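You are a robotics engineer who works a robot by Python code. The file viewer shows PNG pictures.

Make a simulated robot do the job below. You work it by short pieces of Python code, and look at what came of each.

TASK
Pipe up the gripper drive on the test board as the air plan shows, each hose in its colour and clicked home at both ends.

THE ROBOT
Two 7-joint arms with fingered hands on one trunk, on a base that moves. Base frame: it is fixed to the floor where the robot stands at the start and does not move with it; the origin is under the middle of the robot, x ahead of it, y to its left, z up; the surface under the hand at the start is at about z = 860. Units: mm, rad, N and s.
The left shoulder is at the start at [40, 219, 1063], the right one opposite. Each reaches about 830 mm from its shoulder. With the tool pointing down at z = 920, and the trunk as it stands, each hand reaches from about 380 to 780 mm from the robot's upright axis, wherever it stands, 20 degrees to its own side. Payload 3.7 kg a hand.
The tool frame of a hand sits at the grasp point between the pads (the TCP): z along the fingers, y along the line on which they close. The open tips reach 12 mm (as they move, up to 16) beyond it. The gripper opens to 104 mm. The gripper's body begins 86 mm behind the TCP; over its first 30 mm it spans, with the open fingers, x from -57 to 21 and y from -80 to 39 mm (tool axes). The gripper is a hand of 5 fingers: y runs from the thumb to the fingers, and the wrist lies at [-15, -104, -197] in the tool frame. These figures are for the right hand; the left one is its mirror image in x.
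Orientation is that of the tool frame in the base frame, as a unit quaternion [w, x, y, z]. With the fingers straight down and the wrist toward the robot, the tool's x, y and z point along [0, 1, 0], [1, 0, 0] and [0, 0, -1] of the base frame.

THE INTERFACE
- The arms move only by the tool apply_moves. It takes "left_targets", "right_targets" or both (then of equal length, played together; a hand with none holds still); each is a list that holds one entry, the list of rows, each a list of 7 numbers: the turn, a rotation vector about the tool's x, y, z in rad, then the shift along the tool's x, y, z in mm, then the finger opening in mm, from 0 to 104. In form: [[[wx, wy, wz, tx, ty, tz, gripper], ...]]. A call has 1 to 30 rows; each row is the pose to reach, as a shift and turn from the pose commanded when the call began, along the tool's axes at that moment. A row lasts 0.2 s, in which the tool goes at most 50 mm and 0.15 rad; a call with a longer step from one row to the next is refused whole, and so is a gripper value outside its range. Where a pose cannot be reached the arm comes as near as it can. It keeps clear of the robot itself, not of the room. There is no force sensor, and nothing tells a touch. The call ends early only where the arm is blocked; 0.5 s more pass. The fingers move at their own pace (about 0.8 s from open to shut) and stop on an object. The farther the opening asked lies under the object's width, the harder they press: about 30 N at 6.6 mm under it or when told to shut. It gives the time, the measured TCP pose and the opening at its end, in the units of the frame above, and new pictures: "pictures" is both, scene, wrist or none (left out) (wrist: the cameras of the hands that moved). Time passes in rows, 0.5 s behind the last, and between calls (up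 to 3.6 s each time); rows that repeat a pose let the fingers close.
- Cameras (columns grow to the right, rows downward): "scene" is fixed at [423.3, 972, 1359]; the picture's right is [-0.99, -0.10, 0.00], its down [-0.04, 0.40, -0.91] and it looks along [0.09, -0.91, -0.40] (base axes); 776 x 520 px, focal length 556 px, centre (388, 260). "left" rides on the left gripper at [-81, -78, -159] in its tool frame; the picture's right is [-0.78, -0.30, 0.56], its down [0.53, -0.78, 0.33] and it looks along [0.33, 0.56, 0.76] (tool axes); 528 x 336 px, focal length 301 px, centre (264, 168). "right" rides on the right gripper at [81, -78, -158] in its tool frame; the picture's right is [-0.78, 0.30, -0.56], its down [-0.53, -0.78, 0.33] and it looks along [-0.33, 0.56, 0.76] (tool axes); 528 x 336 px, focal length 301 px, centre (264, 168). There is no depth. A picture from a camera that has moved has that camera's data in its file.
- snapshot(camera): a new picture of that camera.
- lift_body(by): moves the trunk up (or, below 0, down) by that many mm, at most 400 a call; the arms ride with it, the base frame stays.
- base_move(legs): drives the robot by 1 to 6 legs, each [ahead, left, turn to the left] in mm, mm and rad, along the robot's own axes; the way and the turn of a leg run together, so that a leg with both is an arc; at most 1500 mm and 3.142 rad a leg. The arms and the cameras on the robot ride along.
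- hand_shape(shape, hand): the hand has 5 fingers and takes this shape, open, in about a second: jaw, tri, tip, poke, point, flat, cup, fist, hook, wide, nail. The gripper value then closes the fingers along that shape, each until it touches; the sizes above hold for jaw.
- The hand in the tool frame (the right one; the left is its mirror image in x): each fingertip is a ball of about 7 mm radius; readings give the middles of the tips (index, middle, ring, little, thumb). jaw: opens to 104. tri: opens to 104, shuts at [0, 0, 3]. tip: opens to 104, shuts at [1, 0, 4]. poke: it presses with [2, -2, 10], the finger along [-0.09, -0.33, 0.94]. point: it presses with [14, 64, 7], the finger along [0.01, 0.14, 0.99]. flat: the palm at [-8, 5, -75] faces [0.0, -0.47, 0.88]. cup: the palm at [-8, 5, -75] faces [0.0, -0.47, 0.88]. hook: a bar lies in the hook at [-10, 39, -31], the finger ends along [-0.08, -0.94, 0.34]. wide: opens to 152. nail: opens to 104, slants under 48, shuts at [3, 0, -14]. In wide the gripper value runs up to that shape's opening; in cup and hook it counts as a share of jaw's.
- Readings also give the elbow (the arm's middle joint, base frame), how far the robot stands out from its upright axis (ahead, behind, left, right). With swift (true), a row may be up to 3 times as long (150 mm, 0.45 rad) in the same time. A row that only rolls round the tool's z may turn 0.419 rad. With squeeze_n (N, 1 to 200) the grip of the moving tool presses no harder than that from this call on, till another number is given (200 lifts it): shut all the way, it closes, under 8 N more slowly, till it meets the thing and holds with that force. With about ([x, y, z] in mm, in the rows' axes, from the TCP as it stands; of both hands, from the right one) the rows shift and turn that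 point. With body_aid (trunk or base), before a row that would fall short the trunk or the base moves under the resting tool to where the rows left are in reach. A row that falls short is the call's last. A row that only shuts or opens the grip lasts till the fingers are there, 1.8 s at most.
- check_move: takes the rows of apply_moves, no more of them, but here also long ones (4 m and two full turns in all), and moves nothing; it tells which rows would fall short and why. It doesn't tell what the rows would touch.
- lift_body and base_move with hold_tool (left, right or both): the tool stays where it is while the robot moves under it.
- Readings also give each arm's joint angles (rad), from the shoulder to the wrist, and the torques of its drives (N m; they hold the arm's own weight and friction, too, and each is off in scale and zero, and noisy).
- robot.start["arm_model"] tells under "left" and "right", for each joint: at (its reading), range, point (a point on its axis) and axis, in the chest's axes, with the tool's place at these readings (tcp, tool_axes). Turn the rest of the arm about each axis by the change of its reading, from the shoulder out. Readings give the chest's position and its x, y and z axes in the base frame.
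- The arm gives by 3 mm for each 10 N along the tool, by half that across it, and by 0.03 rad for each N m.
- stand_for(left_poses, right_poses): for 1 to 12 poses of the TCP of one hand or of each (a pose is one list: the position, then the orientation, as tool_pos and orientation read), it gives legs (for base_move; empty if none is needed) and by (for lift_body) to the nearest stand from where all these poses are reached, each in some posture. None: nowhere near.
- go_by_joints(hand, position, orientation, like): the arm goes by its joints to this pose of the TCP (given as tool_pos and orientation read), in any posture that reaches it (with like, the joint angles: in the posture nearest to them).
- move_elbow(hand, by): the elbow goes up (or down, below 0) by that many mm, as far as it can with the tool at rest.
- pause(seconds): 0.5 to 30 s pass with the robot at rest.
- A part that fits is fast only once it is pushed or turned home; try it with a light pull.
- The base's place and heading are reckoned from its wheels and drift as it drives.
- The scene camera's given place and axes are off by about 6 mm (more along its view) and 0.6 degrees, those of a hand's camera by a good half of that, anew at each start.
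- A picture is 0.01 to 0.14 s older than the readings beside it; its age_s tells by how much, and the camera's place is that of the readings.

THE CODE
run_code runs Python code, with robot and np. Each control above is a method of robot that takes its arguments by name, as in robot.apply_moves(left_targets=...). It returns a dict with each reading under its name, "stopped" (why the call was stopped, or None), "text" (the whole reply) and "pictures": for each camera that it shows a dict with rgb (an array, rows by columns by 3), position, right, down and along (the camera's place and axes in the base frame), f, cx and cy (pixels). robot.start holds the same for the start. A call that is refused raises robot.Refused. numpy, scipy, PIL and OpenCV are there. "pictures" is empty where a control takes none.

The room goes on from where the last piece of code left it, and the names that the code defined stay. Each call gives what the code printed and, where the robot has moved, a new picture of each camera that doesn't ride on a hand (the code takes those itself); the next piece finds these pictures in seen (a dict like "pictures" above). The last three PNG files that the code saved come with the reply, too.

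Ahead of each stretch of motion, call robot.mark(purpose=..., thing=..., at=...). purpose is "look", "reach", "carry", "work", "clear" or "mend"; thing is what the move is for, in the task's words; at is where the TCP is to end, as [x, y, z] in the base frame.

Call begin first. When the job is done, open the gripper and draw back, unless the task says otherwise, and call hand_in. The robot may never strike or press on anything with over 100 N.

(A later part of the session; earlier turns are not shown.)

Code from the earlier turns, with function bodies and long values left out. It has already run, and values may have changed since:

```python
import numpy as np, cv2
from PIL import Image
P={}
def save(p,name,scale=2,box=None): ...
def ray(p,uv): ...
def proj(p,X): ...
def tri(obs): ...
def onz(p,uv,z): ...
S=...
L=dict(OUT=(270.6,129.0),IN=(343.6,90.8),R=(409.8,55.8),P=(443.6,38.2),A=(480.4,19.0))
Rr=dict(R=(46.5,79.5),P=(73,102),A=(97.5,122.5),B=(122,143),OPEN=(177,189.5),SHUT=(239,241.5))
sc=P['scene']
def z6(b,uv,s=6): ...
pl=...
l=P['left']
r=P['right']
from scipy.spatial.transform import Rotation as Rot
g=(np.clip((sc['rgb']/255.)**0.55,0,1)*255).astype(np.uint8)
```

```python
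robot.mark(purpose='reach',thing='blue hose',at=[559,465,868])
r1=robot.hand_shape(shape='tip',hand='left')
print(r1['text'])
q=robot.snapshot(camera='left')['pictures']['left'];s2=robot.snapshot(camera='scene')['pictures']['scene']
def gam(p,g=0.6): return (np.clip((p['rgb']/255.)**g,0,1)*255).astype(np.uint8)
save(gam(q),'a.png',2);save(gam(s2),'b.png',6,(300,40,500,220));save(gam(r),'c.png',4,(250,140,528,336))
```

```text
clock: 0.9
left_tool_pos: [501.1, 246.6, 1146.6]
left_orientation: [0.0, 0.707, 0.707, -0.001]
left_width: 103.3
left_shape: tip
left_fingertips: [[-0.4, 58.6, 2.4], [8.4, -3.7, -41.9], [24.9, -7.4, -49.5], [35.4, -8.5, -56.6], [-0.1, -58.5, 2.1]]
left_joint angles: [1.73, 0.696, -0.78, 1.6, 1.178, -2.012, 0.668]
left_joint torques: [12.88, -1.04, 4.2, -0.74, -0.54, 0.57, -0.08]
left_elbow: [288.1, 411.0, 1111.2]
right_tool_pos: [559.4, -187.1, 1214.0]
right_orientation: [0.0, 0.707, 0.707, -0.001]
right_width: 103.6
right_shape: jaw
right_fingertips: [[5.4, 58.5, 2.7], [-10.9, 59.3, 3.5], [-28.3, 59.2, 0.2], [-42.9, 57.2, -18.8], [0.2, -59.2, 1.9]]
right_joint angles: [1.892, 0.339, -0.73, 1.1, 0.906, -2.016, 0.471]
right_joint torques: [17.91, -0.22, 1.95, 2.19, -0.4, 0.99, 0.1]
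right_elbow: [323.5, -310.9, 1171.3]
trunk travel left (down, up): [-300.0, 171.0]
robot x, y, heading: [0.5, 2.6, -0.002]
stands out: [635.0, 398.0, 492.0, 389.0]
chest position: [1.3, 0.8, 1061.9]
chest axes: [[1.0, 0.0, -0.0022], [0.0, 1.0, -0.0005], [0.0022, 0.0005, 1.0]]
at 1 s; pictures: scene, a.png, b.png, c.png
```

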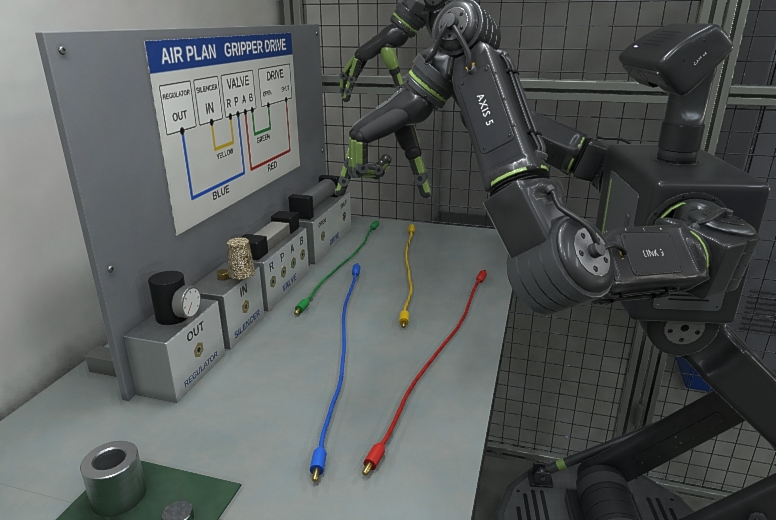

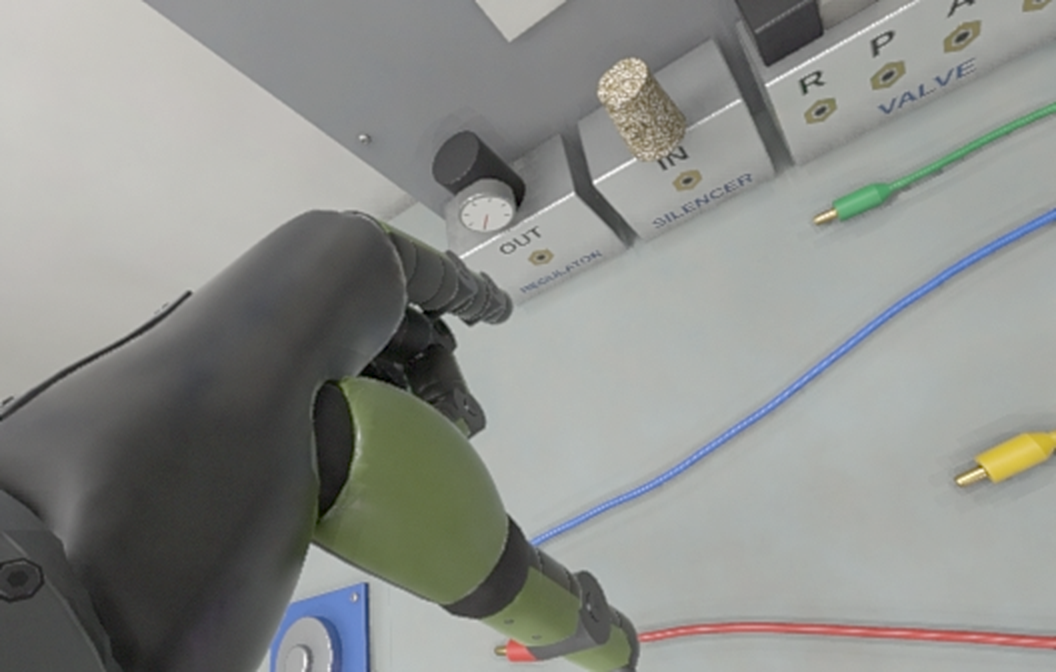

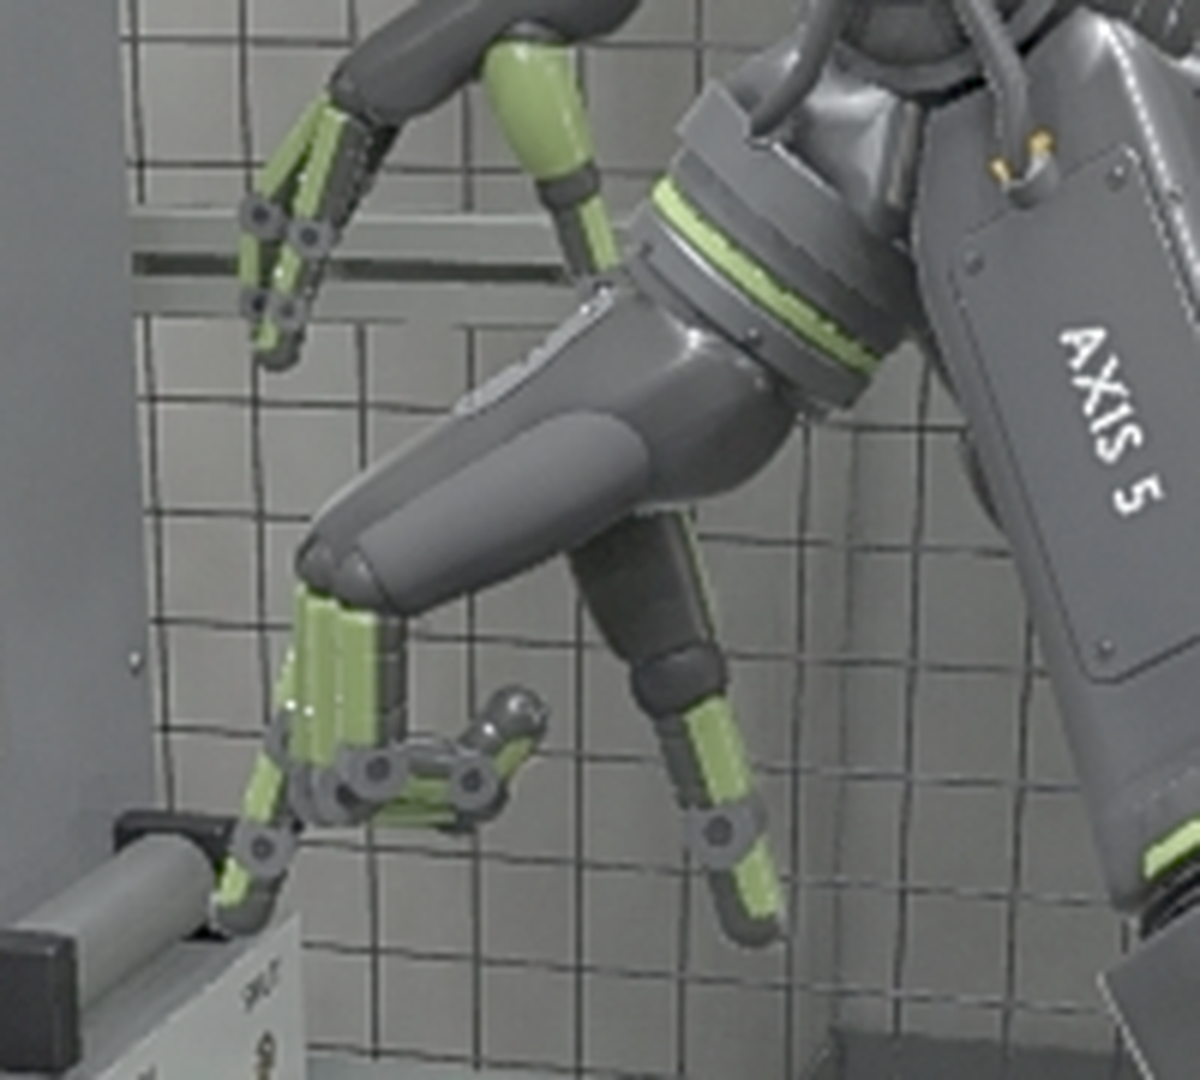

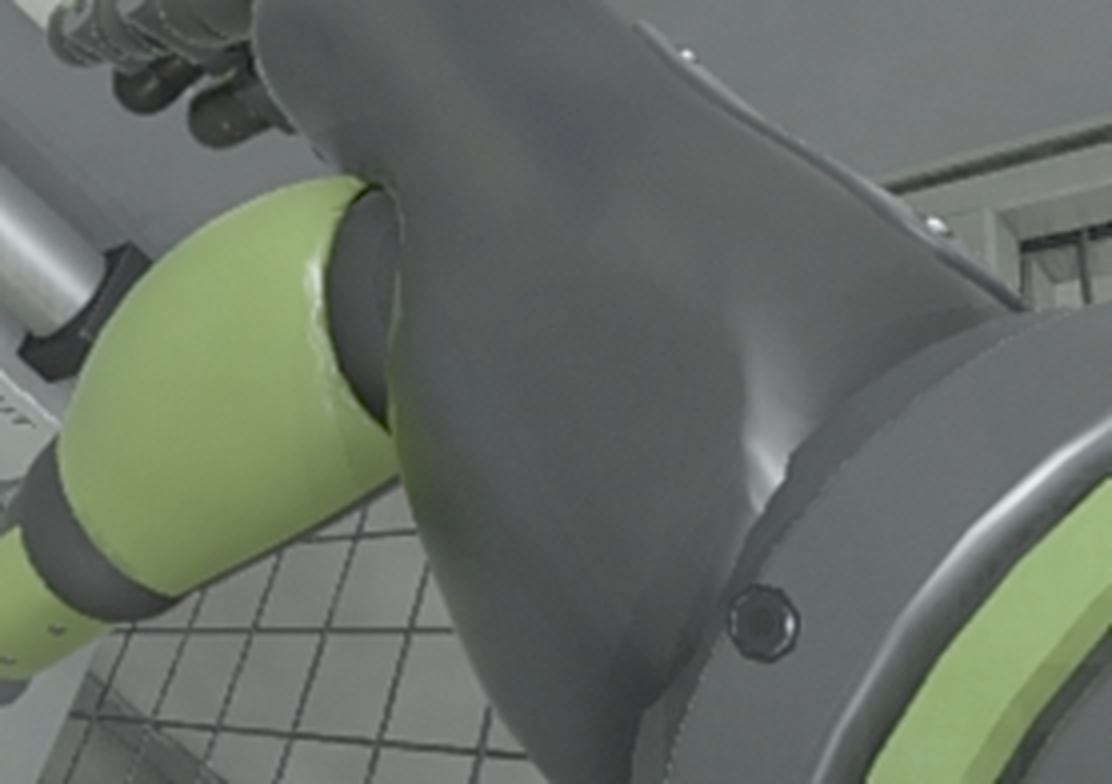

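```python
def q2R(q): return Rot.from_quat([q[1],q[2],q[3],q[0]]).as_matrix()
def R2q(R):
    q=Rot.from_matrix(R).as_quat();return [q[3],q[0],q[1],q[2]]
def onplane(p,uv,p0,n):
    o,d=ray(p,uv);return o+d*((np.array(p0)-o)@n)/(d@n)
T=np.array(r1['left_tool_pos']);Rl=q2R(r1['left_orientation'])
for nm,uv,x in [('littlePIP',(378,768),48),('littleDIP',(470,778),44),('littletip',(517,712),35.4),('ringPIP',(338,795),34),('idxtip',(243,908),0),('idxDIP',(262,848),5),('thumbtip',(752,918),0),('thumbIP',(718,830),7),('littleMCP',(375,600),45)]:
    X=onplane(s2,z6((300,40),uv),T+Rl[:,0]*x,Rl[:,0]);print(nm,(Rl.T@(X-T)).round(1))
# cage rail
def plane(p,a,b):
    o,d1=ray(p,a);_,d2=ray(p,b);n=np.cross(d1,d2);return o,n/np.linalg.norm(n)
print([onplane(sc,uv,(0,-540,0),np.array([0.18,0.984,0])).round(0) for uv in [(324,75),(400,76),(540,80),(740,88),(295,5),(350,21)]])
print([onplane(r,uv,(0,-540,0),np.array([0.18,0.984,0])).round(0) for uv in [(250+890/4,140+180/4),(250+1110/4,140+122/4),(250+1020/4,140+240/4),(250+985/4,140+215/4),(250+90/4,140+680/4),(250+215/4,140+780/4)]])
AM=robot.start['arm_model']
def fk(h,q):
    m=AM[h];R=np.eye(3);t=np.zeros(3);pts=[];axs=[]
    for i in range(7):
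        a=np.array(m['axis'][i]);a=a/np.linalg.norm(a);p=np.array(m['point'][i])
        pts.append(R@p+t);axs.append(R@a)
        Ri=Rot.from_rotvec(a*(q[i]-m['at'][i])).as_matrix()
        t=t+R@(p-Ri@p);R=R@Ri
    return R@np.array(m['tcp'])+t,R@np.array(m['tool_axes']).T,np.array(pts),np.array(axs)
for h in ['left','right']:
    x=fk(h,r1[h+'_joint angles']);print(x[0]+r1['chest position'],x[1],x[2])
```

```text
littlePIP [ 48.   21.4 -36.5]
littleDIP [ 44.    2.6 -33.7]
littletip [ 35.4  -6.5 -45.9]
ringPIP [ 34.   32.3 -26.7]
idxtip [-0.  60.3  9.5]
idxDIP [ 5.  54.5 -6.2]
thumbtip [ -0.  -55.9   8.5]
thumbIP [  7.  -48.1 -13.6]
littleMCP [ 45.   21.8 -70.9]
[array([ 774., -682., 1199.]), array([ 551., -641., 1203.]), array([ 180., -573., 1203.]), array([-278., -489., 1198.]), array([ 850., -696., 1383.]), array([ 692., -667., 1343.])]
[array([ 967., -717., 1106.]), array([ 966., -717., 1208.]), array([ 901., -705., 1166.]), array([ 923., -709., 1152.]), array([ 659., -661.,  551.]), array([ 601., -650.,  727.])]
[ 496.387  245.709 1148.866] [[-0.001  1.     0.003]
 [ 1.     0.001 -0.002]
 [-0.002  0.003 -1.   ]] [[ 37.6   150.1     0.7  ]
 [ 37.6   218.6     0.8  ]
 [109.643 279.674  12.567]
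 [284.416 411.164  55.501]
 [328.691 371.331 130.54 ]
 [390.12  260.108 283.915]
 [423.287 260.151 240.089]]
[ 554.836 -188.722 1216.906] [[ 0.001  1.     0.002]
 [ 1.    -0.001 -0.   ]
 [-0.     0.002 -1.   ]] [[  37.6   -151.1      0.6  ]
 [  37.6   -219.7      0.6  ]
 [ 122.64  -251.315   29.052]
 [ 320.7   -312.595  111.182]
 [ 372.59  -285.937  187.139]
 [ 448.7   -204.399  352.064]
 [ 481.839 -204.456  308.218]]
at 1 s; pictures: none, as the robot has not moved
```

```python
PHI=np.radians(-10.45)
nB=np.array([np.cos(PHI),np.sin(PHI),0]);vB=np.array([-np.sin(PHI),np.cos(PHI),0]);Z=np.array([0,0,1.])
def uvz(X): X=np.array(X);return np.array([X@nB,X@vB,X[2]])
def xyz(u,v,z): return nB*u+vB*v+Z*z
def dirv(deg): return np.array([np.cos(np.radians(deg)),np.sin(np.radians(deg)),0])
def graspR(h,d,th,opt='B',roll=0):
    # plug direction d horizontal; tool z leans toward d by th
    th=np.radians(th);z=d*np.sin(th)-Z*np.cos(th);f=d*np.cos(th)+Z*np.sin(th)
    s=(1 if h=='left' else -1)*(1 if opt=='B' else -1)
    x=s*f;R=np.stack([x,np.cross(z,x),z],1)
    return Rot.from_rotvec(d*np.radians(roll)).as_matrix()@R
def Rz(a): return Rot.from_rotvec([0,0,a]).as_matrix()
RNG=np.array(AM['left']['range'])
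def ik(h,X,R,base,q0,it=60,qref=None):
    # base=(x,y,heading,chest z)
    Rb=Rz(base[2]);Xc=Rb.T@(np.array(X)-np.array([base[0]+1,base[1],base[3]]));Rc=Rb.T@R
    q=np.array(q0,float)
    for k in range(it):
        x,Rq,pts,axs=fk(h,q)
        e=np.r_[(Xc-x)/300,Rot.from_matrix(Rc@Rq.T).as_rotvec()]
        J=np.vstack([np.cross(axs,x-pts).T/300,axs.T])
        Jp=J.T@np.linalg.inv(J@J.T+1e-3*np.eye(6))
        dq=Jp@e
        if qref is not None and k<it-8: dq+=(np.eye(7)-Jp@J)@(qref-q)*0.1
        n=np.abs(dq).max()
        if n>0.4: dq*=0.4/n
        q=np.clip(q+dq,RNG[:,0],RNG[:,1])
        if np.linalg.norm(e)<1e-4 and qref is None: break
    x,Rq,pts,axs=fk(h,q)
    err=np.linalg.norm(Xc-x)+300*np.linalg.norm(Rot.from_matrix(Rc@Rq.T).as_rotvec())
    W=(Rb@pts.T).T+np.array([base[0],base[1],base[3]])
    return q,err,W
PORT0={k:xyz(707.5,v,905) for k,v in dict(OUT=434.6,IN=293,R=192,P=147,A=102,B=58,OPEN=-52,SHUT=-193).items()}
PL0=dict(blueL=((559,464),93),blueR=((596,-90),-82),greenL=((635,-75),76),greenR=((591,-360),-100),yellowL=((477,100),90),yellowR=((495,-340),-88),redL=((492,450),74),redR=((334,-76),-107))
q0={h:np.array(r1[h+'_joint angles']) for h in ['left','right']}
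def rep(h,X,R,base,nm):
    q,e,W=ik(h,X,R,base,q0[h])
    d=np.linalg.norm(W[5]-W[1])
    print(f'{nm:8s} {h:5s} err {e:6.1f} reach {d:4.0f} q',q.round(2),'elbow uvz',uvz(W[3]).round(0),'wrist',uvz(W[5]).round(0))
def stand(u,v,hd,z): p=xyz(u,v,0);return (p[0],p[1],PHI+np.radians(hd),z)
TH=42
def test(base,picks,ports):
    for h,k in picks: rep(h,[*PL0[k][0],868],graspR(h,dirv(PL0[k][1]),TH),base,k)
    for h,k in ports: rep(h,PORT0[k]-nB*17,graspR(h,nB,TH),base,k)
for b in [stand(30,270,0,1063),stand(60,270,0,1160)]:
    test(b,[('left','blueL'),('right','blueR')],[('left','OUT'),('right','P')]);print()
for b in [stand(30,0,0,1063),stand(60,0,0,1160)]:
    test(b,[('left','greenL'),('right','greenR'),('left','yellowL'),('right','yellowR')],[('left','B'),('right','OPEN'),('left','IN'),('right','R'),('left','A'),('right','SHUT')]);print()
for b in [stand(0,270,0,1063),stand(0,270,0,1160)]:
    test(b,[('left','redL'),('right','redR')],[]);print()
```

```text
blueL    left  err    0.5 reach  334 q [ 1.66  0.76 -1.82  2.12  0.82 -2.01  1.24] elbow uvz [ 311.  692. 1082.] wrist [ 391.  416. 1025.]
blueR    right err    0.0 reach  402 q [ 1.16  0.7  -1.16  1.84  0.37 -1.6   0.35] elbow uvz [ 305. -139.  969.] wrist [ 464.  101. 1025.]
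OUT      left  err    0.0 reach  504 q [ 1.2   0.65 -0.93  1.34  1.47 -0.99 -1.34] elbow uvz [317. 667. 980.] wrist [ 569.  539. 1062.]
P        right err    0.0 reach  501 q [ 1.15  0.53 -0.84  1.35  1.31 -1.05 -1.25] elbow uvz [330. -96. 961.] wrist [ 569.   42. 1062.]

blueL    left  err    6.4 reach  332 q [ 1.33  0.76 -1.8   2.13  0.55 -2.01  1.33] elbow uvz [ 333.  693. 1100.] wrist [ 391.  416. 1025.]
blueR    right err    0.0 reach  394 q [ 0.94  0.72 -1.22  1.87  0.18 -1.51  0.48] elbow uvz [ 304. -145. 1019.] wrist [ 464.  101. 1025.]
OUT      left  err    0.0 reach  484 q [ 1.03  0.73 -1.04  1.45  1.45 -0.77 -1.35] elbow uvz [ 316.  687. 1042.] wrist [ 569.  539. 1062.]
P        right err    0.0 reach  481 q [ 0.97  0.61 -0.93  1.46  1.27 -0.84 -1.25] elbow uvz [ 327. -118. 1018.] wrist [ 569.   42. 1062.]

greenL   left  err    0.0 reach  544 q [ 1.45 -0.05 -1.51  1.08  0.51 -1.75  0.72] elbow uvz [ 381.  183. 1028.] wrist [ 525.  -73. 1025.]
greenR   right err    0.0 reach  483 q [ 1.28  0.47 -1.24  1.45  0.34 -1.71  0.5 ] elbow uvz [ 349. -346.  986.] wrist [ 540. -127. 1025.]
yellowL  left  err    0.0 reach  349 q [ 1.78  0.4  -1.93  2.06  1.08 -2.01  1.51] elbow uvz [ 362.  324. 1121.] wrist [ 369.   47. 1025.]
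yellowR  right err    0.0 reach  361 q [ 1.16  0.71 -1.21  2.01  0.37 -1.82  0.52] elbow uvz [ 302. -413.  970.] wrist [ 419. -149. 1025.]
B        left  err    0.0 reach  504 q [ 1.27  0.46 -1.06  1.33  1.3  -0.92 -1.09] elbow uvz [350. 343. 986.] wrist [ 569.  162. 1062.]
OPEN     right err    0.0 reach  505 q [ 1.2   0.4  -0.92  1.33  1.2  -1.01 -1.11] elbow uvz [ 350. -328.  966.] wrist [ 569. -157. 1062.]
IN       left  err    0.0 reach  532 q [ 1.16  0.78 -0.78  1.16  1.67 -1.13 -1.68] elbow uvz [288. 432. 983.] wrist [ 569.  397. 1062.]
R        right err    0.0 reach  588 q [ 1.4  -0.25 -1.14  0.69  1.07 -0.8  -0.95] elbow uvz [ 367. -122. 1022.] wrist [ 569.   87. 1062.]
A        left  err    0.0 reach  501 q [ 1.24  0.54 -1.01  1.35  1.37 -0.95 -1.18] elbow uvz [336. 367. 983.] wrist [ 569.  206. 1062.]
SHUT     right err    0.0 reach  507 q [ 1.11  0.63 -0.75  1.32  1.42 -1.1  -1.42] elbow uvz [ 311. -396.  960.] wrist [ 569. -298. 1062.]

greenL   left  err    0.0 reach  535 q [ 1.27 -0.03 -1.59  1.14  0.4  -1.72  0.86] elbow uvz [ 400.  189. 1068.] wrist [ 525.  -73. 1025.]
greenR   right err    0.0 reach  472 q [ 1.09  0.5  -1.31  1.51  0.23 -1.65  0.65] elbow uvz [ 356. -355. 1034.] wrist [ 540. -127. 1025.]
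yellowL  left  err    0.0 reach  349 q [ 1.55  0.36 -2.04  2.06  0.9  -2.01  1.68] elbow uvz [ 401.  312. 1146.] wrist [ 369.   47. 1025.]
yellowR  right err    0.0 reach  356 q [ 0.94  0.74 -1.3   2.03  0.16 -1.73  0.64] elbow uvz [ 302. -418. 1020.] wrist [ 419. -149. 1025.]
B        left  err    0.0 reach  485 q [ 1.12  0.53 -1.18  1.44  1.2  -0.72 -1.02] elbow uvz [ 356.  363. 1044.] wrist [ 569.  162. 1062.]
OPEN     right err    0.0 reach  485 q [ 1.03  0.47 -1.03  1.44  1.12 -0.81 -1.06] elbow uvz [ 351. -349. 1020.] wrist [ 569. -157. 1062.]
IN       left  err    0.0 reach  514 q [ 0.94  0.87 -0.83  1.28  1.74 -0.92 -1.77] elbow uvz [ 281.  451. 1044.] wrist [ 569.  397. 1062.]
R        right err    0.0 reach  571 q [ 1.23 -0.17 -1.3   0.86  0.93 -0.67 -0.76] elbow uvz [ 391. -146. 1064.] wrist [ 569.   87. 1062.]
A        left  err    0.0 reach  482 q [ 1.08  0.62 -1.13  1.46  1.3  -0.73 -1.15] elbow uvz [ 339.  388. 1043.] wrist [ 569.  206. 1062.]
SHUT     right err    0.0 reach  488 q [ 0.91  0.71 -0.82  1.43  1.43 -0.89 -1.45] elbow uvz [ 304. -416. 1019.] wrist [ 569. -298. 1062.]

redL     left  err    2.8 reach  260 q [ 1.49  0.85 -1.66  2.4   0.62 -2.01  1.04] elbow uvz [ 262.  713. 1045.] wrist [ 286.  421. 1025.]
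redR     right err    0.8 reach  228 q [ 1.88  0.76 -2.09  2.51  0.95 -2.01  1.55] elbow uvz [ 270. -156. 1128.] wrist [ 252.  118. 1025.]

redL     left  err    0.0 reach  291 q [ 0.99  0.83 -1.48  2.28  0.18 -1.96  0.91] elbow uvz [ 230.  709. 1037.] wrist [ 286.  421. 1025.]
redR     right err   15.6 reach  262 q [ 1.48  0.76 -2.09  2.39  0.57 -2.01  1.55] elbow uvz [ 277. -156. 1128.] wrist [ 251.  118. 1025.]
at 1 s; pictures: none, as the robot has not moved
```

```python
for b in [stand(0,200,0,1160),stand(-15,230,0,1160)]:
    test(b,[('left','blueL'),('right','blueR')],[('left','OUT'),('right','P')]);print()
C={h:[np.array(r1[h+'_tool_pos'],float),q2R(r1[h+'_orientation'])] for h in ['left','right']}
C['left'][0]=(C['left'][0]+np.array(robot.start['left_tool_pos']))/2
G={'left':104.,'right':104.}
LAST=r1
def sync(res,w=1.0,hands=('left','right')):
    global LAST
    LAST=res
    for h in hands:
        p=np.array(res[h+'_tool_pos']);R=q2R(res[h+'_orientation'])
        C[h][0]=C[h][0]+w*(p-C[h][0]);C[h][1]=C[h][1]@Rot.from_rotvec(w*Rot.from_matrix(C[h][1].T@R).as_rotvec()).as_matrix()
def ease(t): return t*t*(3-2*t)
def slerp(R0,R1,s): return R0@Rot.from_rotvec(s*Rot.from_matrix(R0.T@R1).as_rotvec()).as_matrix()
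def bez(pts,s):
    pts=[np.array(p,float) for p in pts]
    while len(pts)>1: pts=[a+(b-a)*s for a,b in zip(pts[:-1],pts[1:])]
    return pts[0]
def trap(t,a=0.25):
    v=1/(1-a)
    return v*t*t/(2*a) if t<a else (1-v*(1-t)**2/(2*a) if t>1-a else v*(t-a/2))
def path(h,X,R=None,n=10,via=(),g=None,rs=(0,1),gs=(0,1)):
    p0,R0=C[h];R=R0 if R is None else R;g=G[h] if g is None else g;out=[]
    for i in range(1,n+1):
        t=i/n;s=trap(t)
        sr=trap(np.clip((t-rs[0])/(rs[1]-rs[0]),0,1));sg=np.clip((t-gs[0])/(gs[1]-gs[0]),0,1)
        out.append((bez([p0,*via,X],s),slerp(R0,R,sr),G[h]+(g-G[h])*sg))
    return out
def rows(h,pa):
    p0,R0=C[h]
    return [[*map(float,Rot.from_matrix(R0.T@R).as_rotvec()),*map(float,R0.T@(p-p0)),float(g)] for p,R,g in pa]
def steps(h,pa):
    ps=[C[h][0]]+[x[0] for x in pa];Rs=[C[h][1]]+[x[1] for x in pa]
    return round(max(np.linalg.norm(a-b) for a,b in zip(ps[1:],ps)),1),round(max(Rot.from_matrix(a.T@b).magnitude() for a,b in zip(Rs[1:],Rs)),3)
def chk(**pa):
    for h in pa: print(h,'max step',steps(h,pa[h]))
    print(robot.check_move(**{h+'_targets':[rows(h,pa[h])] for h in pa})['text'])
def show(res,hands=('left','right')):
    print('stopped:',res['stopped'],'t',res['clock'],'base',res['robot x, y, heading'],'chest',res['chest position'],'out',res['stands out'])
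    for h in hands:
        p=np.array(res[h+'_tool_pos']);R=q2R(res[h+'_orientation'])
        print(h,'uvz',uvz(p).round(1),'dev uvz',uvz(p-C[h][0]).round(1),'rot',(C[h][1]@Rot.from_matrix(C[h][1].T@R).as_rotvec()).round(3),'w',res[h+'_width'],'elbow',uvz(res[h+'_elbow']).round(0),'q',np.round(res[h+'_joint angles'],2),'\n    tips',res[h+'_fingertips'][0],res[h+'_fingertips'][4])
def go(squeeze=None,**pa):
    global LAST
    kw={h+'_targets':[rows(h,pa[h])] for h in pa}
    if squeeze: kw['squeeze_n']=squeeze
    res=robot.apply_moves(**kw)
    for h in pa: C[h]=[pa[h][-1][0].copy(),pa[h][-1][1].copy()];G[h]=pa[h][-1][2]
    LAST=res;show(res)
    if res['stopped']: print(res['text'])
    return res
SH=[];STAND=0
def shots(cams=('left','right','scene')):
    d={'stand':STAND,'C':{h:[C[h][0].copy(),C[h][1].copy()] for h in C}}
    for c in cams:
        rr=robot.snapshot(camera=c);d[c]=rr['pictures'][c];d['res_'+c]={k:v for k,v in rr.items() if k!='pictures'}
    d['res']={k:v for k,v in LAST.items() if k!='pictures'}
    SH.append(d);print('shot',len(SH)-1);return d
SH.append({'stand':0,'left':P['left'],'right':P['right'],'scene':P['scene'],'res':{k:v for k,v in robot.start.items() if k!='pictures'}})
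d=shots()
print(d['res_left'].keys(), d['res_left']['text'])
for c in ['left','right']: print(d[c]['position'],d[c]['along'],d[c]['right'])
```

```text
blueL    left  err    0.0 reach  379 q [ 1.03  0.9  -1.35  1.94  0.31 -1.85  0.9 ] elbow uvz [ 223.  654. 1054.] wrist [ 391.  416. 1025.]
blueR    right err    0.0 reach  464 q [ 1.08  0.45 -1.31  1.55  0.2  -1.48  0.49] elbow uvz [ 299. -141. 1026.] wrist [ 464.  101. 1025.]
OUT      left  err    0.0 reach  554 q [ 1.09  0.62 -0.91  1.01  1.67 -0.91 -1.78] elbow uvz [ 280.  590. 1048.] wrist [ 569.  539. 1062.]
P        right err    0.0 reach  544 q [ 1.12  0.33 -1.01  1.08  1.29 -0.79 -1.34] elbow uvz [ 317. -107. 1037.] wrist [ 569.   42. 1062.]

blueL    left  err    0.0 reach  394 q [ 1.07  0.79 -1.39  1.87  0.32 -1.89  0.92] elbow uvz [ 232.  661. 1052.] wrist [ 391.  416. 1025.]
blueR    right err    0.0 reach  471 q [ 1.06  0.5  -1.26  1.52  0.21 -1.4   0.43] elbow uvz [ 277. -125. 1026.] wrist [ 464.  101. 1025.]
OUT      left  err    0.0 reach  562 q [ 1.13  0.54 -0.94  0.94  1.65 -0.89 -1.77] elbow uvz [ 281.  597. 1051.] wrist [ 569.  539. 1062.]
P        right err    0.0 reach  556 q [ 1.12  0.34 -0.96  0.99  1.37 -0.82 -1.48] elbow uvz [ 303.  -79. 1040.] wrist [ 569.   42. 1062.]

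shot 1
dict_keys(['stopped', 'text', 'taken']) taken
[ 421.7  165.5 1305. ] [ 0.555  0.333 -0.762] [-0.297 -0.776 -0.556]
[ 479.8 -104.8 1373.3] [ 0.554 -0.335 -0.762] [ 0.298 -0.775  0.558]
at 1 s; pictures: none, as the robot has not moved
```

```python
robot.mark(purpose='reach',thing='blue hose',at=[596,-90,868])
res=robot.hand_shape(shape='tip',hand='right')
res=robot.lift_body(by=95,hold_tool='both');show(res)
def leg_to(u,v,hd=0):
    x,y,a=LAST['robot x, y, heading'];tgt=xyz(u,v,0);th=PHI+np.radians(hd)-a
    dl=Rz(-a-th/2)@(tgt-np.array([x,y,0]))/np.sinc(th/2/np.pi)
    return [float(dl[0]),float(dl[1]),float(th)]
LAST=res
leg=leg_to(0,205);print(leg)
res=robot.base_move(legs=[leg]);STAND=1
sync(res);show(res);print(res['text'])
d=shots();save(d['left'],'l.png',2);save(d['right'],'r.png',2)
```

```text
stopped: None t 3.9 base [0.5, 2.6, -0.002] chest [2.6, 0.6, 1155.3] out [627.0, 347.0, 521.0, 424.0]
left uvz [ 448.2  333.2 1146.4] dev uvz [0.3 0.4 0.7] rot [0. 0. 0.] w 103.9 elbow [ 184.  482. 1150.] q [ 1.48  0.82 -0.78  1.84  1.14 -1.87  0.76] 
    tips [0.4, 58.6, 3.0] [-0.7, -59.6, 1.4]
right uvz [ 583.4  -82.5 1213.1] dev uvz [-0.6 -0.  -0.9] rot [0. 0. 0.] w 103.9 elbow [ 390. -280. 1187.] q [ 1.62  0.45 -0.71  1.44  0.92 -1.98  0.61] 
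    tips [0.1, 58.1, 2.3] [0.5, -60.6, 1.7]
[18.23079408514736, 201.80525057017448, -0.1803869068334074]
stopped: None t 6.1 base [38.3, 193.4, -0.181] chest [39.5, 198.9, 1154.6] out [627.0, 347.0, 522.0, 423.0]
left uvz [ 501.3  448.1 1144.2] dev uvz [0. 0. 0.] rot [-0.  0. -0.] w 103.9 elbow [ 269.  645. 1151.] q [ 1.48  0.82 -0.78  1.84  1.15 -1.88  0.76] 
    tips [0.4, 58.6, 3.0] [-0.7, -59.6, 1.4]
right uvz [ 560.7   16.6 1213.9] dev uvz [0. 0. 0.] rot [ 0. -0. -0.] w 103.9 elbow [ 332. -144. 1189.] q [ 1.63  0.45 -0.71  1.44  0.92 -1.98  0.61] 
    tips [0.1, 58.1, 2.3] [0.5, -60.6, 1.7]
clock: 6.1
left_tool_pos: [574.3, 349.7, 1144.2]
left_orientation: [0.0, 0.768, 0.64, -0.002]
left_width: 103.9
left_shape: tip
left_fingertips: [[0.4, 58.6, 3.0], [8.9, -3.9, -46.8], [24.7, -7.4, -54.8], [35.9, -8.3, -62.4], [-0.7, -59.6, 1.4]]
left_joint angles: [1.482, 0.817, -0.777, 1.84, 1.147, -1.876, 0.761]
left_joint torques: [11.91, 0.01, 5.11, -0.31, -0.52, 0.53, 0.01]
left_elbow: [381.6, 585.3, 1150.8]
right_tool_pos: [554.4, -85.4, 1213.9]
right_orientation: [0.0, 0.768, 0.641, -0.001]
right_width: 103.9
right_shape: tip
right_fingertips: [[0.1, 58.1, 2.3], [-9.7, -4.0, -47.5], [-24.6, -6.9, -54.3], [-35.8, -7.5, -62.8], [0.5, -60.6, 1.7]]
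right_joint angles: [1.627, 0.452, -0.71, 1.438, 0.915, -1.984, 0.609]
right_joint torques: [18.65, 0.34, 3.0, 1.5, -0.48, 0.82, 0.08]
right_elbow: [300.4, -201.4, 1189.3]
trunk travel left (down, up): [-393.0, 78.0]
robot x, y, heading: [38.3, 193.4, -0.181]
stands out: [627.0, 347.0, 522.0, 423.0]
chest position: [39.5, 198.9, 1154.6]
chest axes: [[0.9835, -0.1807, -0.0028], [0.1807, 0.9835, -0.0014], [0.003, 0.0009, 1.0]]
shot 2
at 6 s; pictures: scene, l.png, r.png
```

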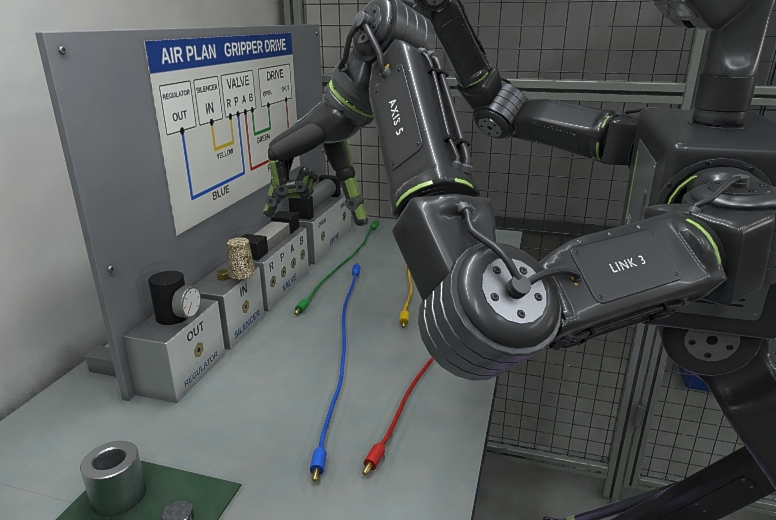

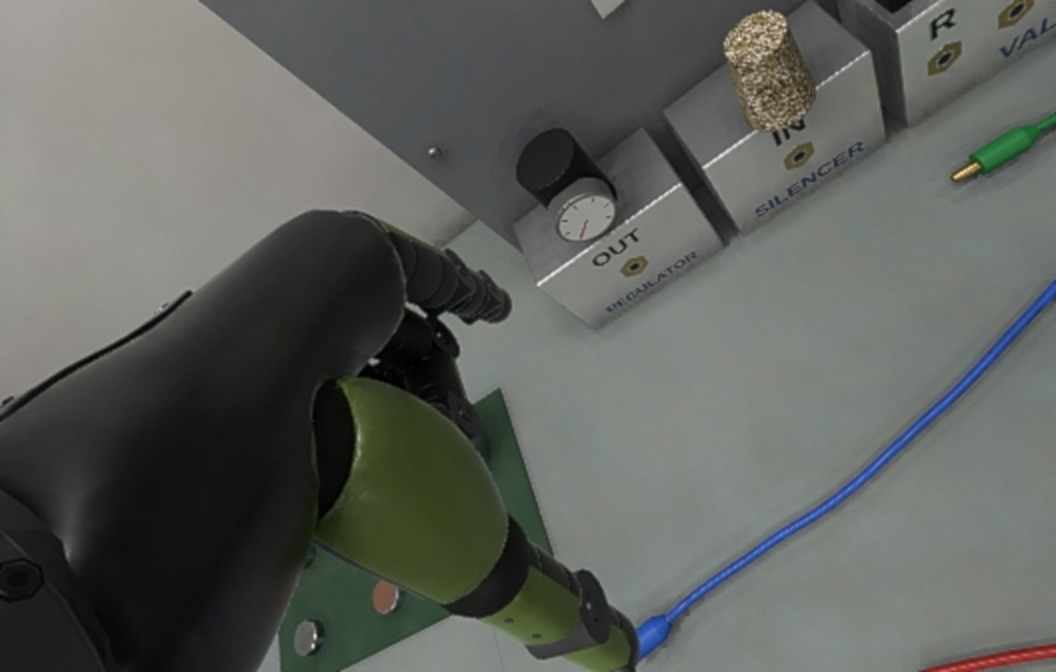

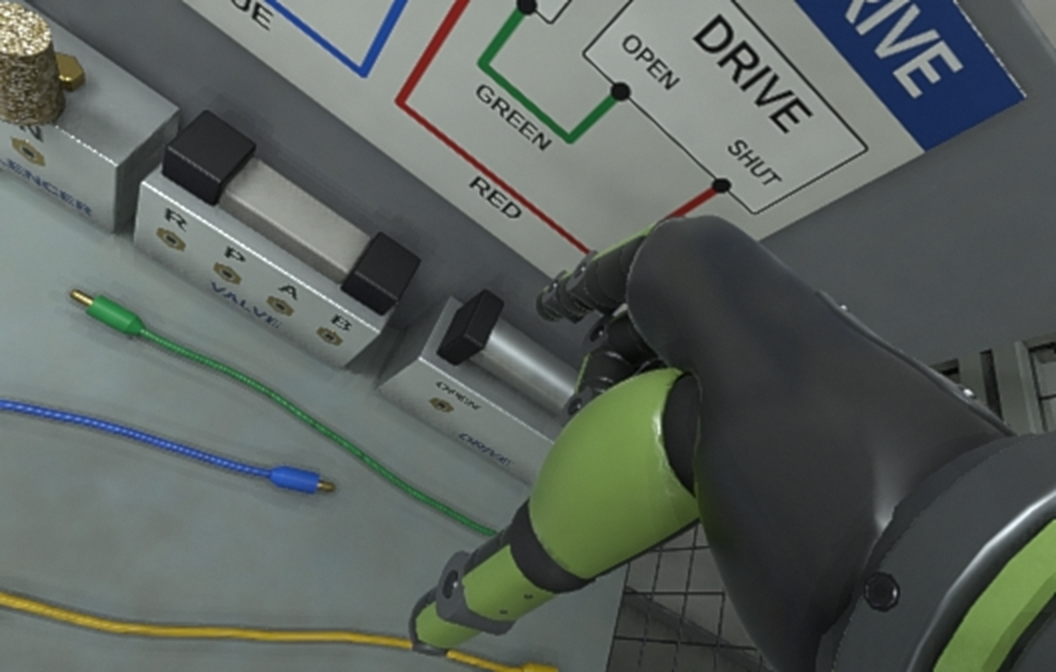

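```python
from scipy import ndimage as ndi, optimize as opt
from PIL import ImageDraw
def samp(img,uv): return np.stack([ndi.map_coordinates(img[...,c],[uv[...,1]-.5,uv[...,0]-.5],order=1,mode='nearest') for c in range(img.shape[2])],-1)
gv,gz=np.meshgrid(np.arange(-13,13.1,0.5),np.arange(-13,13.1,0.5));mk=gv**2+gz**2<=13.5**2
OFF=gv[mk][:,None]*vB+gz[mk][:,None]*Z
def findport(p,X0,search=8,uv0=None):
    img=p['rgb'].astype(float);y=img[...,0]*.5+img[...,1]*.5-img[...,2];lum=img.mean(2)
    f=np.stack([ndi.gaussian_filter(y,0.6)*2,ndi.gaussian_filter(lum,0.6)*0.6],-1)
    if uv0 is not None: X0=onplane(p,uv0,X0,nB)
    rr=np.linalg.norm(OFF,axis=1);w=np.where((rr>6)&(rr<10),1.,0);w=w/w.sum()-np.where((rr>11.5),1.,0)/np.sum(rr>11.5)
    best=None
    for a in np.arange(-search,search+.1,1.):
        for b in np.arange(-search,search+.1,1.):
            s=samp(f[...,:1],proj(p,X0+a*vB+b*Z+OFF[::3]))[:,0]@w[::3]-w[::3].sum()*np.median(f[...,0])
            if best is None or s>best[0]: best=(s,a,b)
    def cost(x):
        c=X0+x[0]*vB+x[1]*Z;s=samp(f,proj(p,c+OFF));return np.clip(s-s[::-1],-25,25).ravel()
    o=opt.least_squares(cost,best[1:],diff_step=None,x_scale=1,loss='soft_l1',f_scale=5)
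    return proj(p,X0+o.x[0]*vB+o.x[1]*Z)
def montage(items,name,half=14,s=8,cols=6):
    W=2*half*s;n=len(items);im=Image.new('RGB',(W*min(cols,n),W*((n+cols-1)//cols)))
    for i,(p,uv,lab) in enumerate(items):
        x0,y0=int(round(uv[0]))-half,int(round(uv[1]))-half
        t=Image.fromarray(p['rgb']).crop((x0,y0,x0+2*half,y0+2*half)).resize((W,W),Image.BICUBIC);dr=ImageDraw.Draw(t)
        cx,cy=(uv[0]-x0)*s,(uv[1]-y0)*s
        dr.line([cx-6,cy,cx+6,cy],fill='magenta');dr.line([cx,cy-6,cx,cy+6],fill='magenta');dr.text((3,3),lab,fill='yellow')
        im.paste(t,(W*(i%cols),W*(i//cols)))
    im.save(name)
OBS=[]  # (shot,cam,name,uv)
items=[]
def addports(si,cam,dct,search=3):
    for k,uv in dct.items():
        u=findport(SH[si][cam],PORT0[k],search,uv);OBS.append((si,cam,k,u));items.append((SH[si][cam],u,f'{si}{cam}{k}'))
addports(0,'scene',S);addports(0,'left',L);addports(0,'right',Rr);addports(1,'left',L)
addports(2,'left',dict(OUT=(317,133),IN=(399.5,78),R=(472,29.5)))
addports(2,'right',dict(IN=(14,76.5),R=(85.5,119),P=(113.5,136),A=(140,152.5),B=(164.5,168),OPEN=(220.5,202.5)))
montage(items,'a.png',cols=7)
```

```text
at 6 s; pictures: a.png
```

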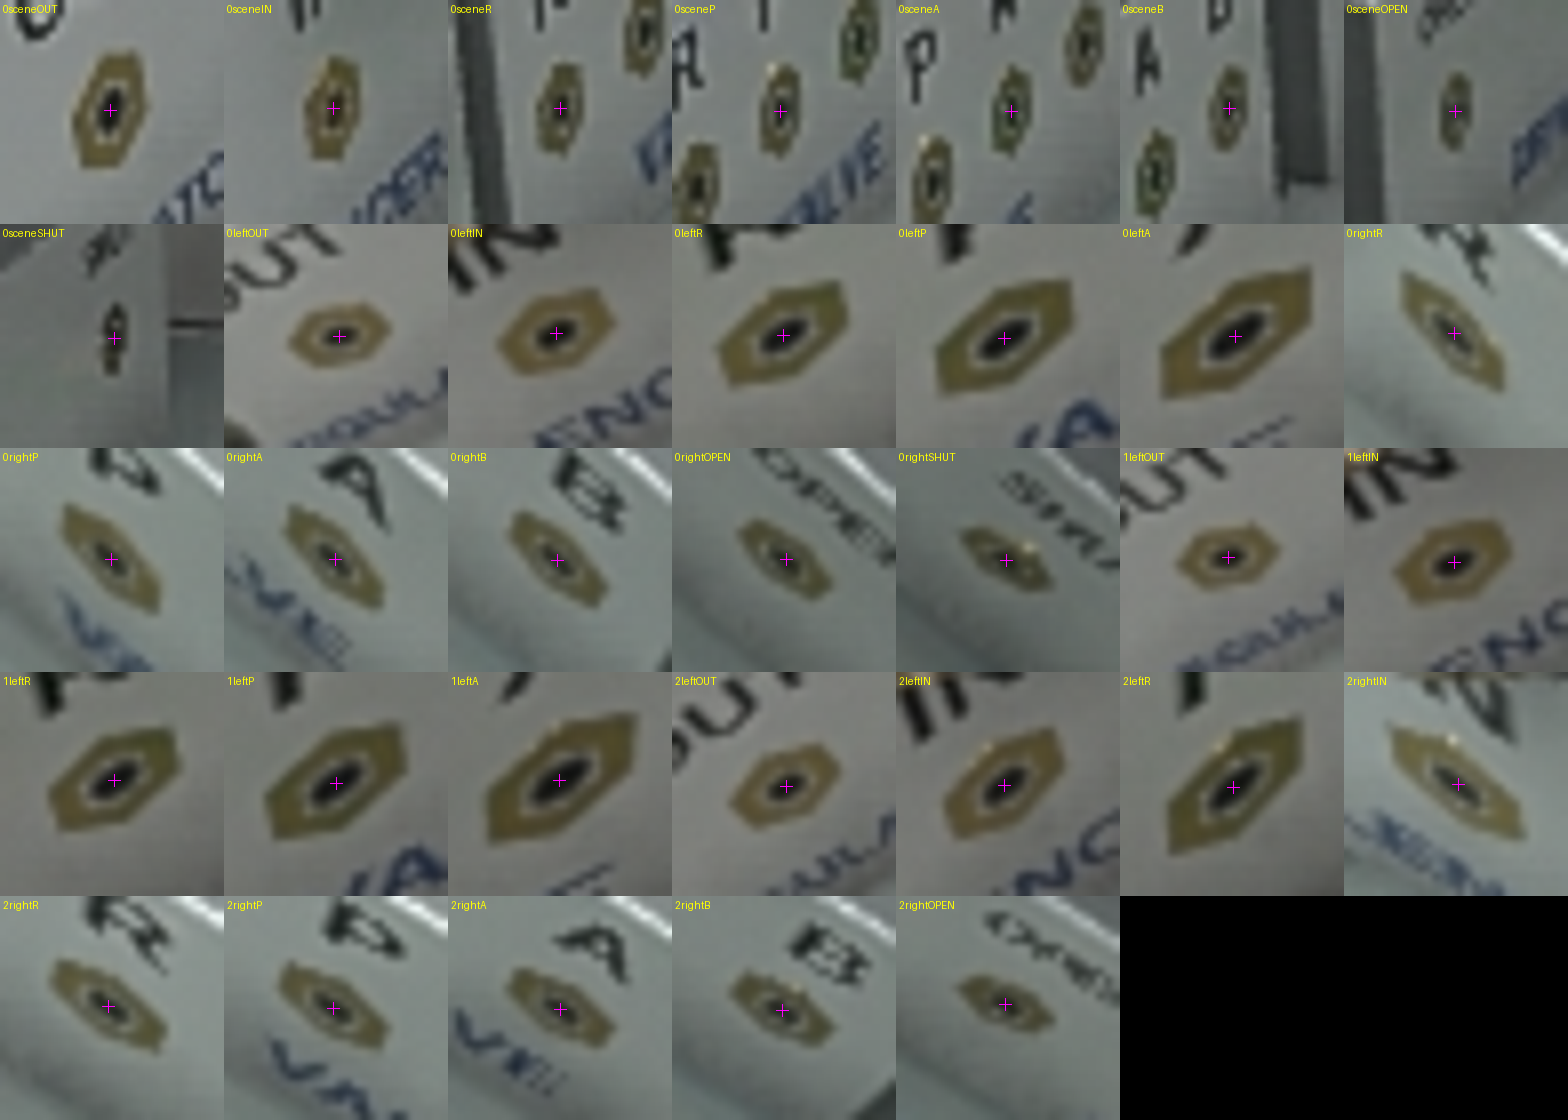

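```python
PN=list(PORT0)
def camR(p): 
    R=np.stack([p['right'],p['down'],p['along']],1);u,s,vt=np.linalg.svd(R);return u@vt
def rv(w): return Rot.from_rotvec(w).as_matrix()
CAL=None
class BA:
    def __init__(s,obs,prev=None):
        s.obs=obs;s.ix={};s.x0=[];s.sd=[]
        def add(k,x0,sd):
            s.ix[k]=slice(len(s.x0),len(s.x0)+len(x0));s.x0+=list(x0);s.sd+=list(sd)
        for c in ['left','right']: add(c,[0]*6,[2.2]*3+[.004]*3);add(c+'k',[0,0],[.002,.003])
        add('scene',[0]*6,[4,4,8]+[.007]*3)
        s.ns=max(SH[o[0]]['stand'] for o in obs)
        for i in range(1,s.ns+1): add(('st',i),[0,0,0],[6,6,.006])
        add('board',[707.5,0,905],[50,.05,50]);add('v',[uvz(PORT0[k])[1] for k in PN],[50]*8)
        for k in sorted({(o[0],o[1]) for o in obs if o[1]!='scene'}): add(k,[0]*6,[.55]*3+[.0015]*3)
        for k in sorted({o[2] for o in obs if o[2] not in PN}):
            X=tri([(SH[o[0]][o[1]],o[3]) for o in obs if o[2]==k])[0];add(k,X,[100]*3)
        s.x0=np.array(s.x0,float);s.sd=np.array(s.sd,float);s.x=s.x0.copy()
        if prev is not None:
            for k in s.ix:
                if k in prev.ix: s.x[s.ix[k]]=prev.x[prev.ix[k]]
    def g(s,k,x=None): return (s.x if x is None else x)[s.ix[k]]
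    def stT(s,st,x=None):
        e=np.zeros(3)
        for i in range(1,min(st,s.ns)+1): e=e+s.g(('st',i),x)
        R=Rz(e[2]);c=np.array([500.,100,0]);return R,c-R@c+np.array([e[0],e[1],0])
    def cam(s,si,c,x=None):
        p=SH[si][c];R=camR(p);o=np.array(p['position'],float);e=s.g(c,x)
        o=o+R@e[:3];R=R@rv(e[3:]);f=p['f'];k1=0
        if c!='scene':
            kk=s.g(c+'k',x);f=f*(1+kk[0]);k1=kk[1]
            if (si,c) in s.ix:
                e=s.g((si,c),x);T=np.array(SH[si]['res'][c+'_tool_pos']);Re=rv(e[3:]);o=T+Re@(o-T)+e[:3];R=Re@R
            Rs,ts=s.stT(SH[si]['stand'],x);o=Rs@o+ts;R=Rs@R
        return dict(rgb=p['rgb'],position=o,right=R[:,0],down=R[:,1],along=R[:,2],f=f,cx=p['cx'],cy=p['cy'],k1=k1)
    def pt(s,k,x=None):
        if k in PN:
            b=s.g('board',x);v=s.g('v',x)[PN.index(k)];return xyz(b[0]-b[1]*(v-100),v,b[2])
        return s.g(k,x)
    def res(s,x):
        cams={};out=[]
        for o in s.obs:
            k=(o[0],o[1])
            if k not in cams: cams[k]=s.cam(*k,x)
            p=cams[k];uv=proj(p,s.pt(o[2],x));c=np.array([p['cx'],p['cy']]);uv=c+(uv-c)*(1+p['k1']*np.sum((uv-c)**2)/p['f']**2)
            out.append((uv-o[3])/(o[4] if len(o)>4 else 0.15))
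        return np.r_[np.concatenate(out),(x-s.x0)/s.sd]
    def solve(s,verb=True):
        o=opt.least_squares(lambda y:s.res(s.x0+y*s.sd),(s.x-s.x0)/s.sd,method='lm');s.x=s.x0+o.x*s.sd
        s.sig=np.sqrt(np.diag(np.linalg.inv(o.jac.T@o.jac)))*s.sd
        rr=o.fun[:2*len(s.obs)].reshape(-1,2)
        if verb:
            print('rms',np.sqrt((rr**2).mean()).round(2),'big',[(ob[:3],e.round(1)) for ob,e in zip(s.obs,rr) if np.abs(e).max()>2.5])
            for k in s.ix:
                if isinstance(k,str) or k[0]=='st': print(k,np.round(s.g(k),4),'+-',np.round(s.sig[s.ix[k]],4))
        return s
np.set_printoptions(precision=4)
its=[]
def mk_(si,c,uv,lab): its.append((SH[si][c],uv,lab))
MAN={'gLtip':[(0,'left',(407,110.4)),(0,'scene',(297,312.3)),(2,'left',(477.5,88.7)),(2,'right',(37.3,147))],
'bRtip':[(0,'right',(108.5,222.6)),(2,'right',(165,243.5))],
'dotSHUT':[(0,'right',(315,67.3)),(2,'right',(360.7,92.7)),(0,'scene',(286.3,99.6))],
'dotOPEN':[(0,'right',(260.5,6.5)),(2,'right',(310.3,45.6)),(0,'scene',(268.4,105.2))],
'screw':[(0,'left',(182,70)),(2,'left',(217,76.5)),(0,'scene',(110.6,268.6))],
'plan':[(0,'left',(255,21.3)),(2,'left',(302,9.7)),(0,'scene',(176.3,235.3))],
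'mat':[(2,'left',(249.7,194)),(0,'left',(216.5,176.5))]}
for k,v in MAN.items():
    for si,c,uv in v: mk_(si,c,uv,f'{si}{c}{k}')
montage(its,'a.png',cols=7,half=10,s=11)
```

```text
at 6 s; pictures: a.png
```

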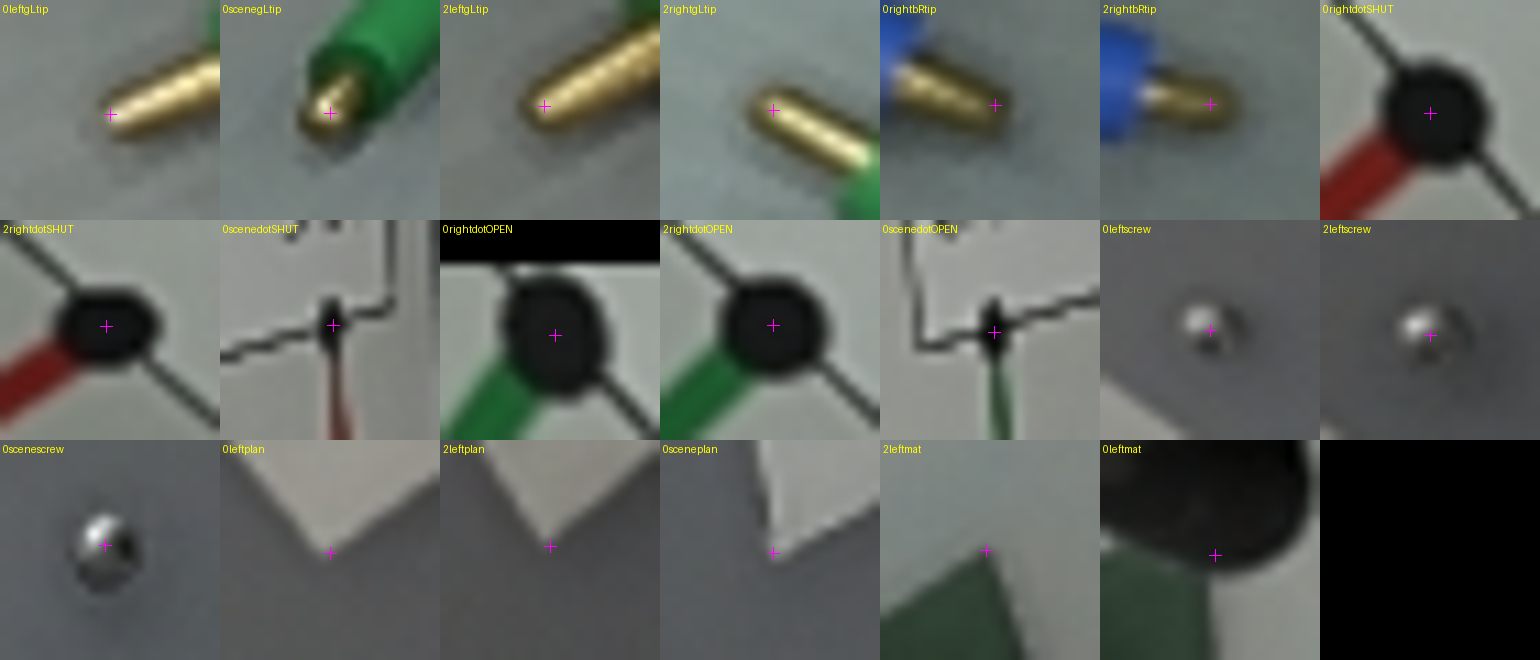

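```python
MAN['gLtip']=[(0,'left',(408.2,110.2)),(0,'scene',(296.3,312.7)),(2,'left',(477.6,88.7)),(2,'right',(37.3,147))]
MAN['bRtip']=[(0,'right',(107.8,222.7)),(2,'right',(165.3,243.6))]
MAN['screw']=[(0,'left',(182.3,70)),(2,'left',(217.4,76.5)),(0,'scene',(110.7,269.2))]
del MAN['mat']
for k,v in MAN.items():
    for si,c,uv in v: OBS.append((si,c,k,np.array(uv),0.35))
ba=BA(OBS).solve()
for k in PN: print(k,uvz(ba.pt(k)).round(1))
cs=ba.cam(0,'scene')
for k,v in pl.items(): print(k,[onz(cs,u,ba.pt('gLtip')[2]).round(0) for u in v])
```

```text
rms 0.38 big []
left [ 0.1163 -0.257   3.1538 -0.0029  0.0012 -0.0034] +- [1.7799 1.8398 1.6506 0.0033 0.0028 0.0025]
leftk [0.001  0.0027] +- [0.0019 0.0023]
right [ 1.2517  0.9172 -2.5501 -0.0017 -0.0022  0.0001] +- [1.9576 1.8177 1.719  0.0032 0.0031 0.0023]
rightk [-0.0007 -0.0016] +- [0.0019 0.0023]
scene [ 0.4383 -0.4062  2.8454  0.0054  0.0037  0.0078] +- [2.886  2.7434 5.7993 0.0013 0.0026 0.0038]
('st', 1) [-0.9345 -0.0525  0.0032] +- [0.8352 1.105  0.0017]
board [701.6055  -0.003  910.1607] +- [2.6202 0.0026 3.1882]
v [ 432.8253  293.8496  192.2856  147.6293  103.1262   58.6874  -52.8155 -191.5385] +- [2.5328 2.0316 1.8921 1.8996 1.9545 2.0392 2.436  3.1786]
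bRtip [ 595.272  -118.6495  868.0739] +- [2.415  2.3918 4.8612]
dotOPEN [ 759.4501 -116.4573 1203.9953] +- [2.9231 2.1553 2.0097]
dotSHUT [ 744.0907 -193.717  1204.5174] +- [2.995  2.5538 2.0366]
gLtip [674.7325 102.7181 869.1479] +- [2.4061 1.8951 3.4268]
plan [ 821.486   207.3062 1054.2029] +- [3.019  2.055  2.5727]
screw [ 848.0776  343.7742 1059.2394] +- [3.1378 2.5871 2.5329]
OUT [702.6 432.8 910.2]
IN [702.2 293.8 910.2]
R [701.9 192.3 910.2]
P [701.7 147.6 910.2]
A [701.6 103.1 910.2]
B [701.5  58.7 910.2]
OPEN [701.1 -52.8 910.2]
SHUT [ 700.7 -191.5  910.2]
blueL [array([557., 476., 869.]), array([559., 438., 869.]), array([556., 492., 869.])]
redL [array([496., 463., 869.]), array([484., 424., 869.]), array([499., 477., 869.])]
yellowL [array([478., 122., 869.]), array([478.,  77., 869.]), array([477., 134., 869.])]
greenL [array([672.,  92., 869.]), array([664.,  47., 869.]), array([674., 102., 869.])]
blueR [array([ 594., -108.,  869.]), array([591., -66., 869.]), array([ 596., -123.,  869.])]
redR [array([326., -96., 869.]), array([337., -59., 869.]), array([ 322., -110.,  869.])]
yellowR [array([ 490., -367.,  869.]), array([ 489., -324.,  869.]), array([ 490., -379.,  869.])]
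greenR [array([ 583., -391.,  869.]), array([ 590., -346.,  869.]), array([ 581., -402.,  869.])]
at 6 s; pictures: none, as the robot has not moved
```

```python
TH=42;PIN=np.array([0,0,3.])
def w2r(X,R=None):
    # world (fit) -> robot's reported frame at the present stand
    Rs,ts=ba.stT(STAND);X=Rs.T@(np.array(X,float)-ts)
    return X if R is None else (X,Rs.T@R)
def pick_pose(h,front,yaw,dz=0,back=18,th=TH):
    d=dirv(yaw);R=graspR(h,d,th);X=np.array([front[0],front[1],868.5+dz])-d*back-R@PIN
    return w2r(X,R)
XL,RL=pick_pose('left',(557.3,477),93,45);XR,RR=pick_pose('right',(594,-105),-82,45)
pL=path('left',XL,RL,11,g=38,via=[XL+Z*110],rs=(0,.9),gs=(0,.7));pR=path('right',XR,RR,11,g=38,via=[XR+Z*140],rs=(0,.9),gs=(0,.7))
chk(left=pL,right=pR)
```

```text
left max step (np.float64(34.3), 0.104)
right max step (np.float64(37.8), 0.107)
every row is in reach
left fingertips at the last pose, as now bent (base frame): [[616.0, 461.0, 917.0], [555.0, 431.0, 960.0], [552.0, 438.0, 976.0], [550.0, 441.0, 989.0], [498.0, 455.0, 917.0]]
right fingertips at the last pose, as now bent (base frame): [[647.0, -81.0, 915.0], [582.0, -63.0, 958.0], [580.0, -70.0, 974.0], [579.0, -74.0, 987.0], [530.0, -97.0, 915.0]]
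at 6 s; pictures: scene
```

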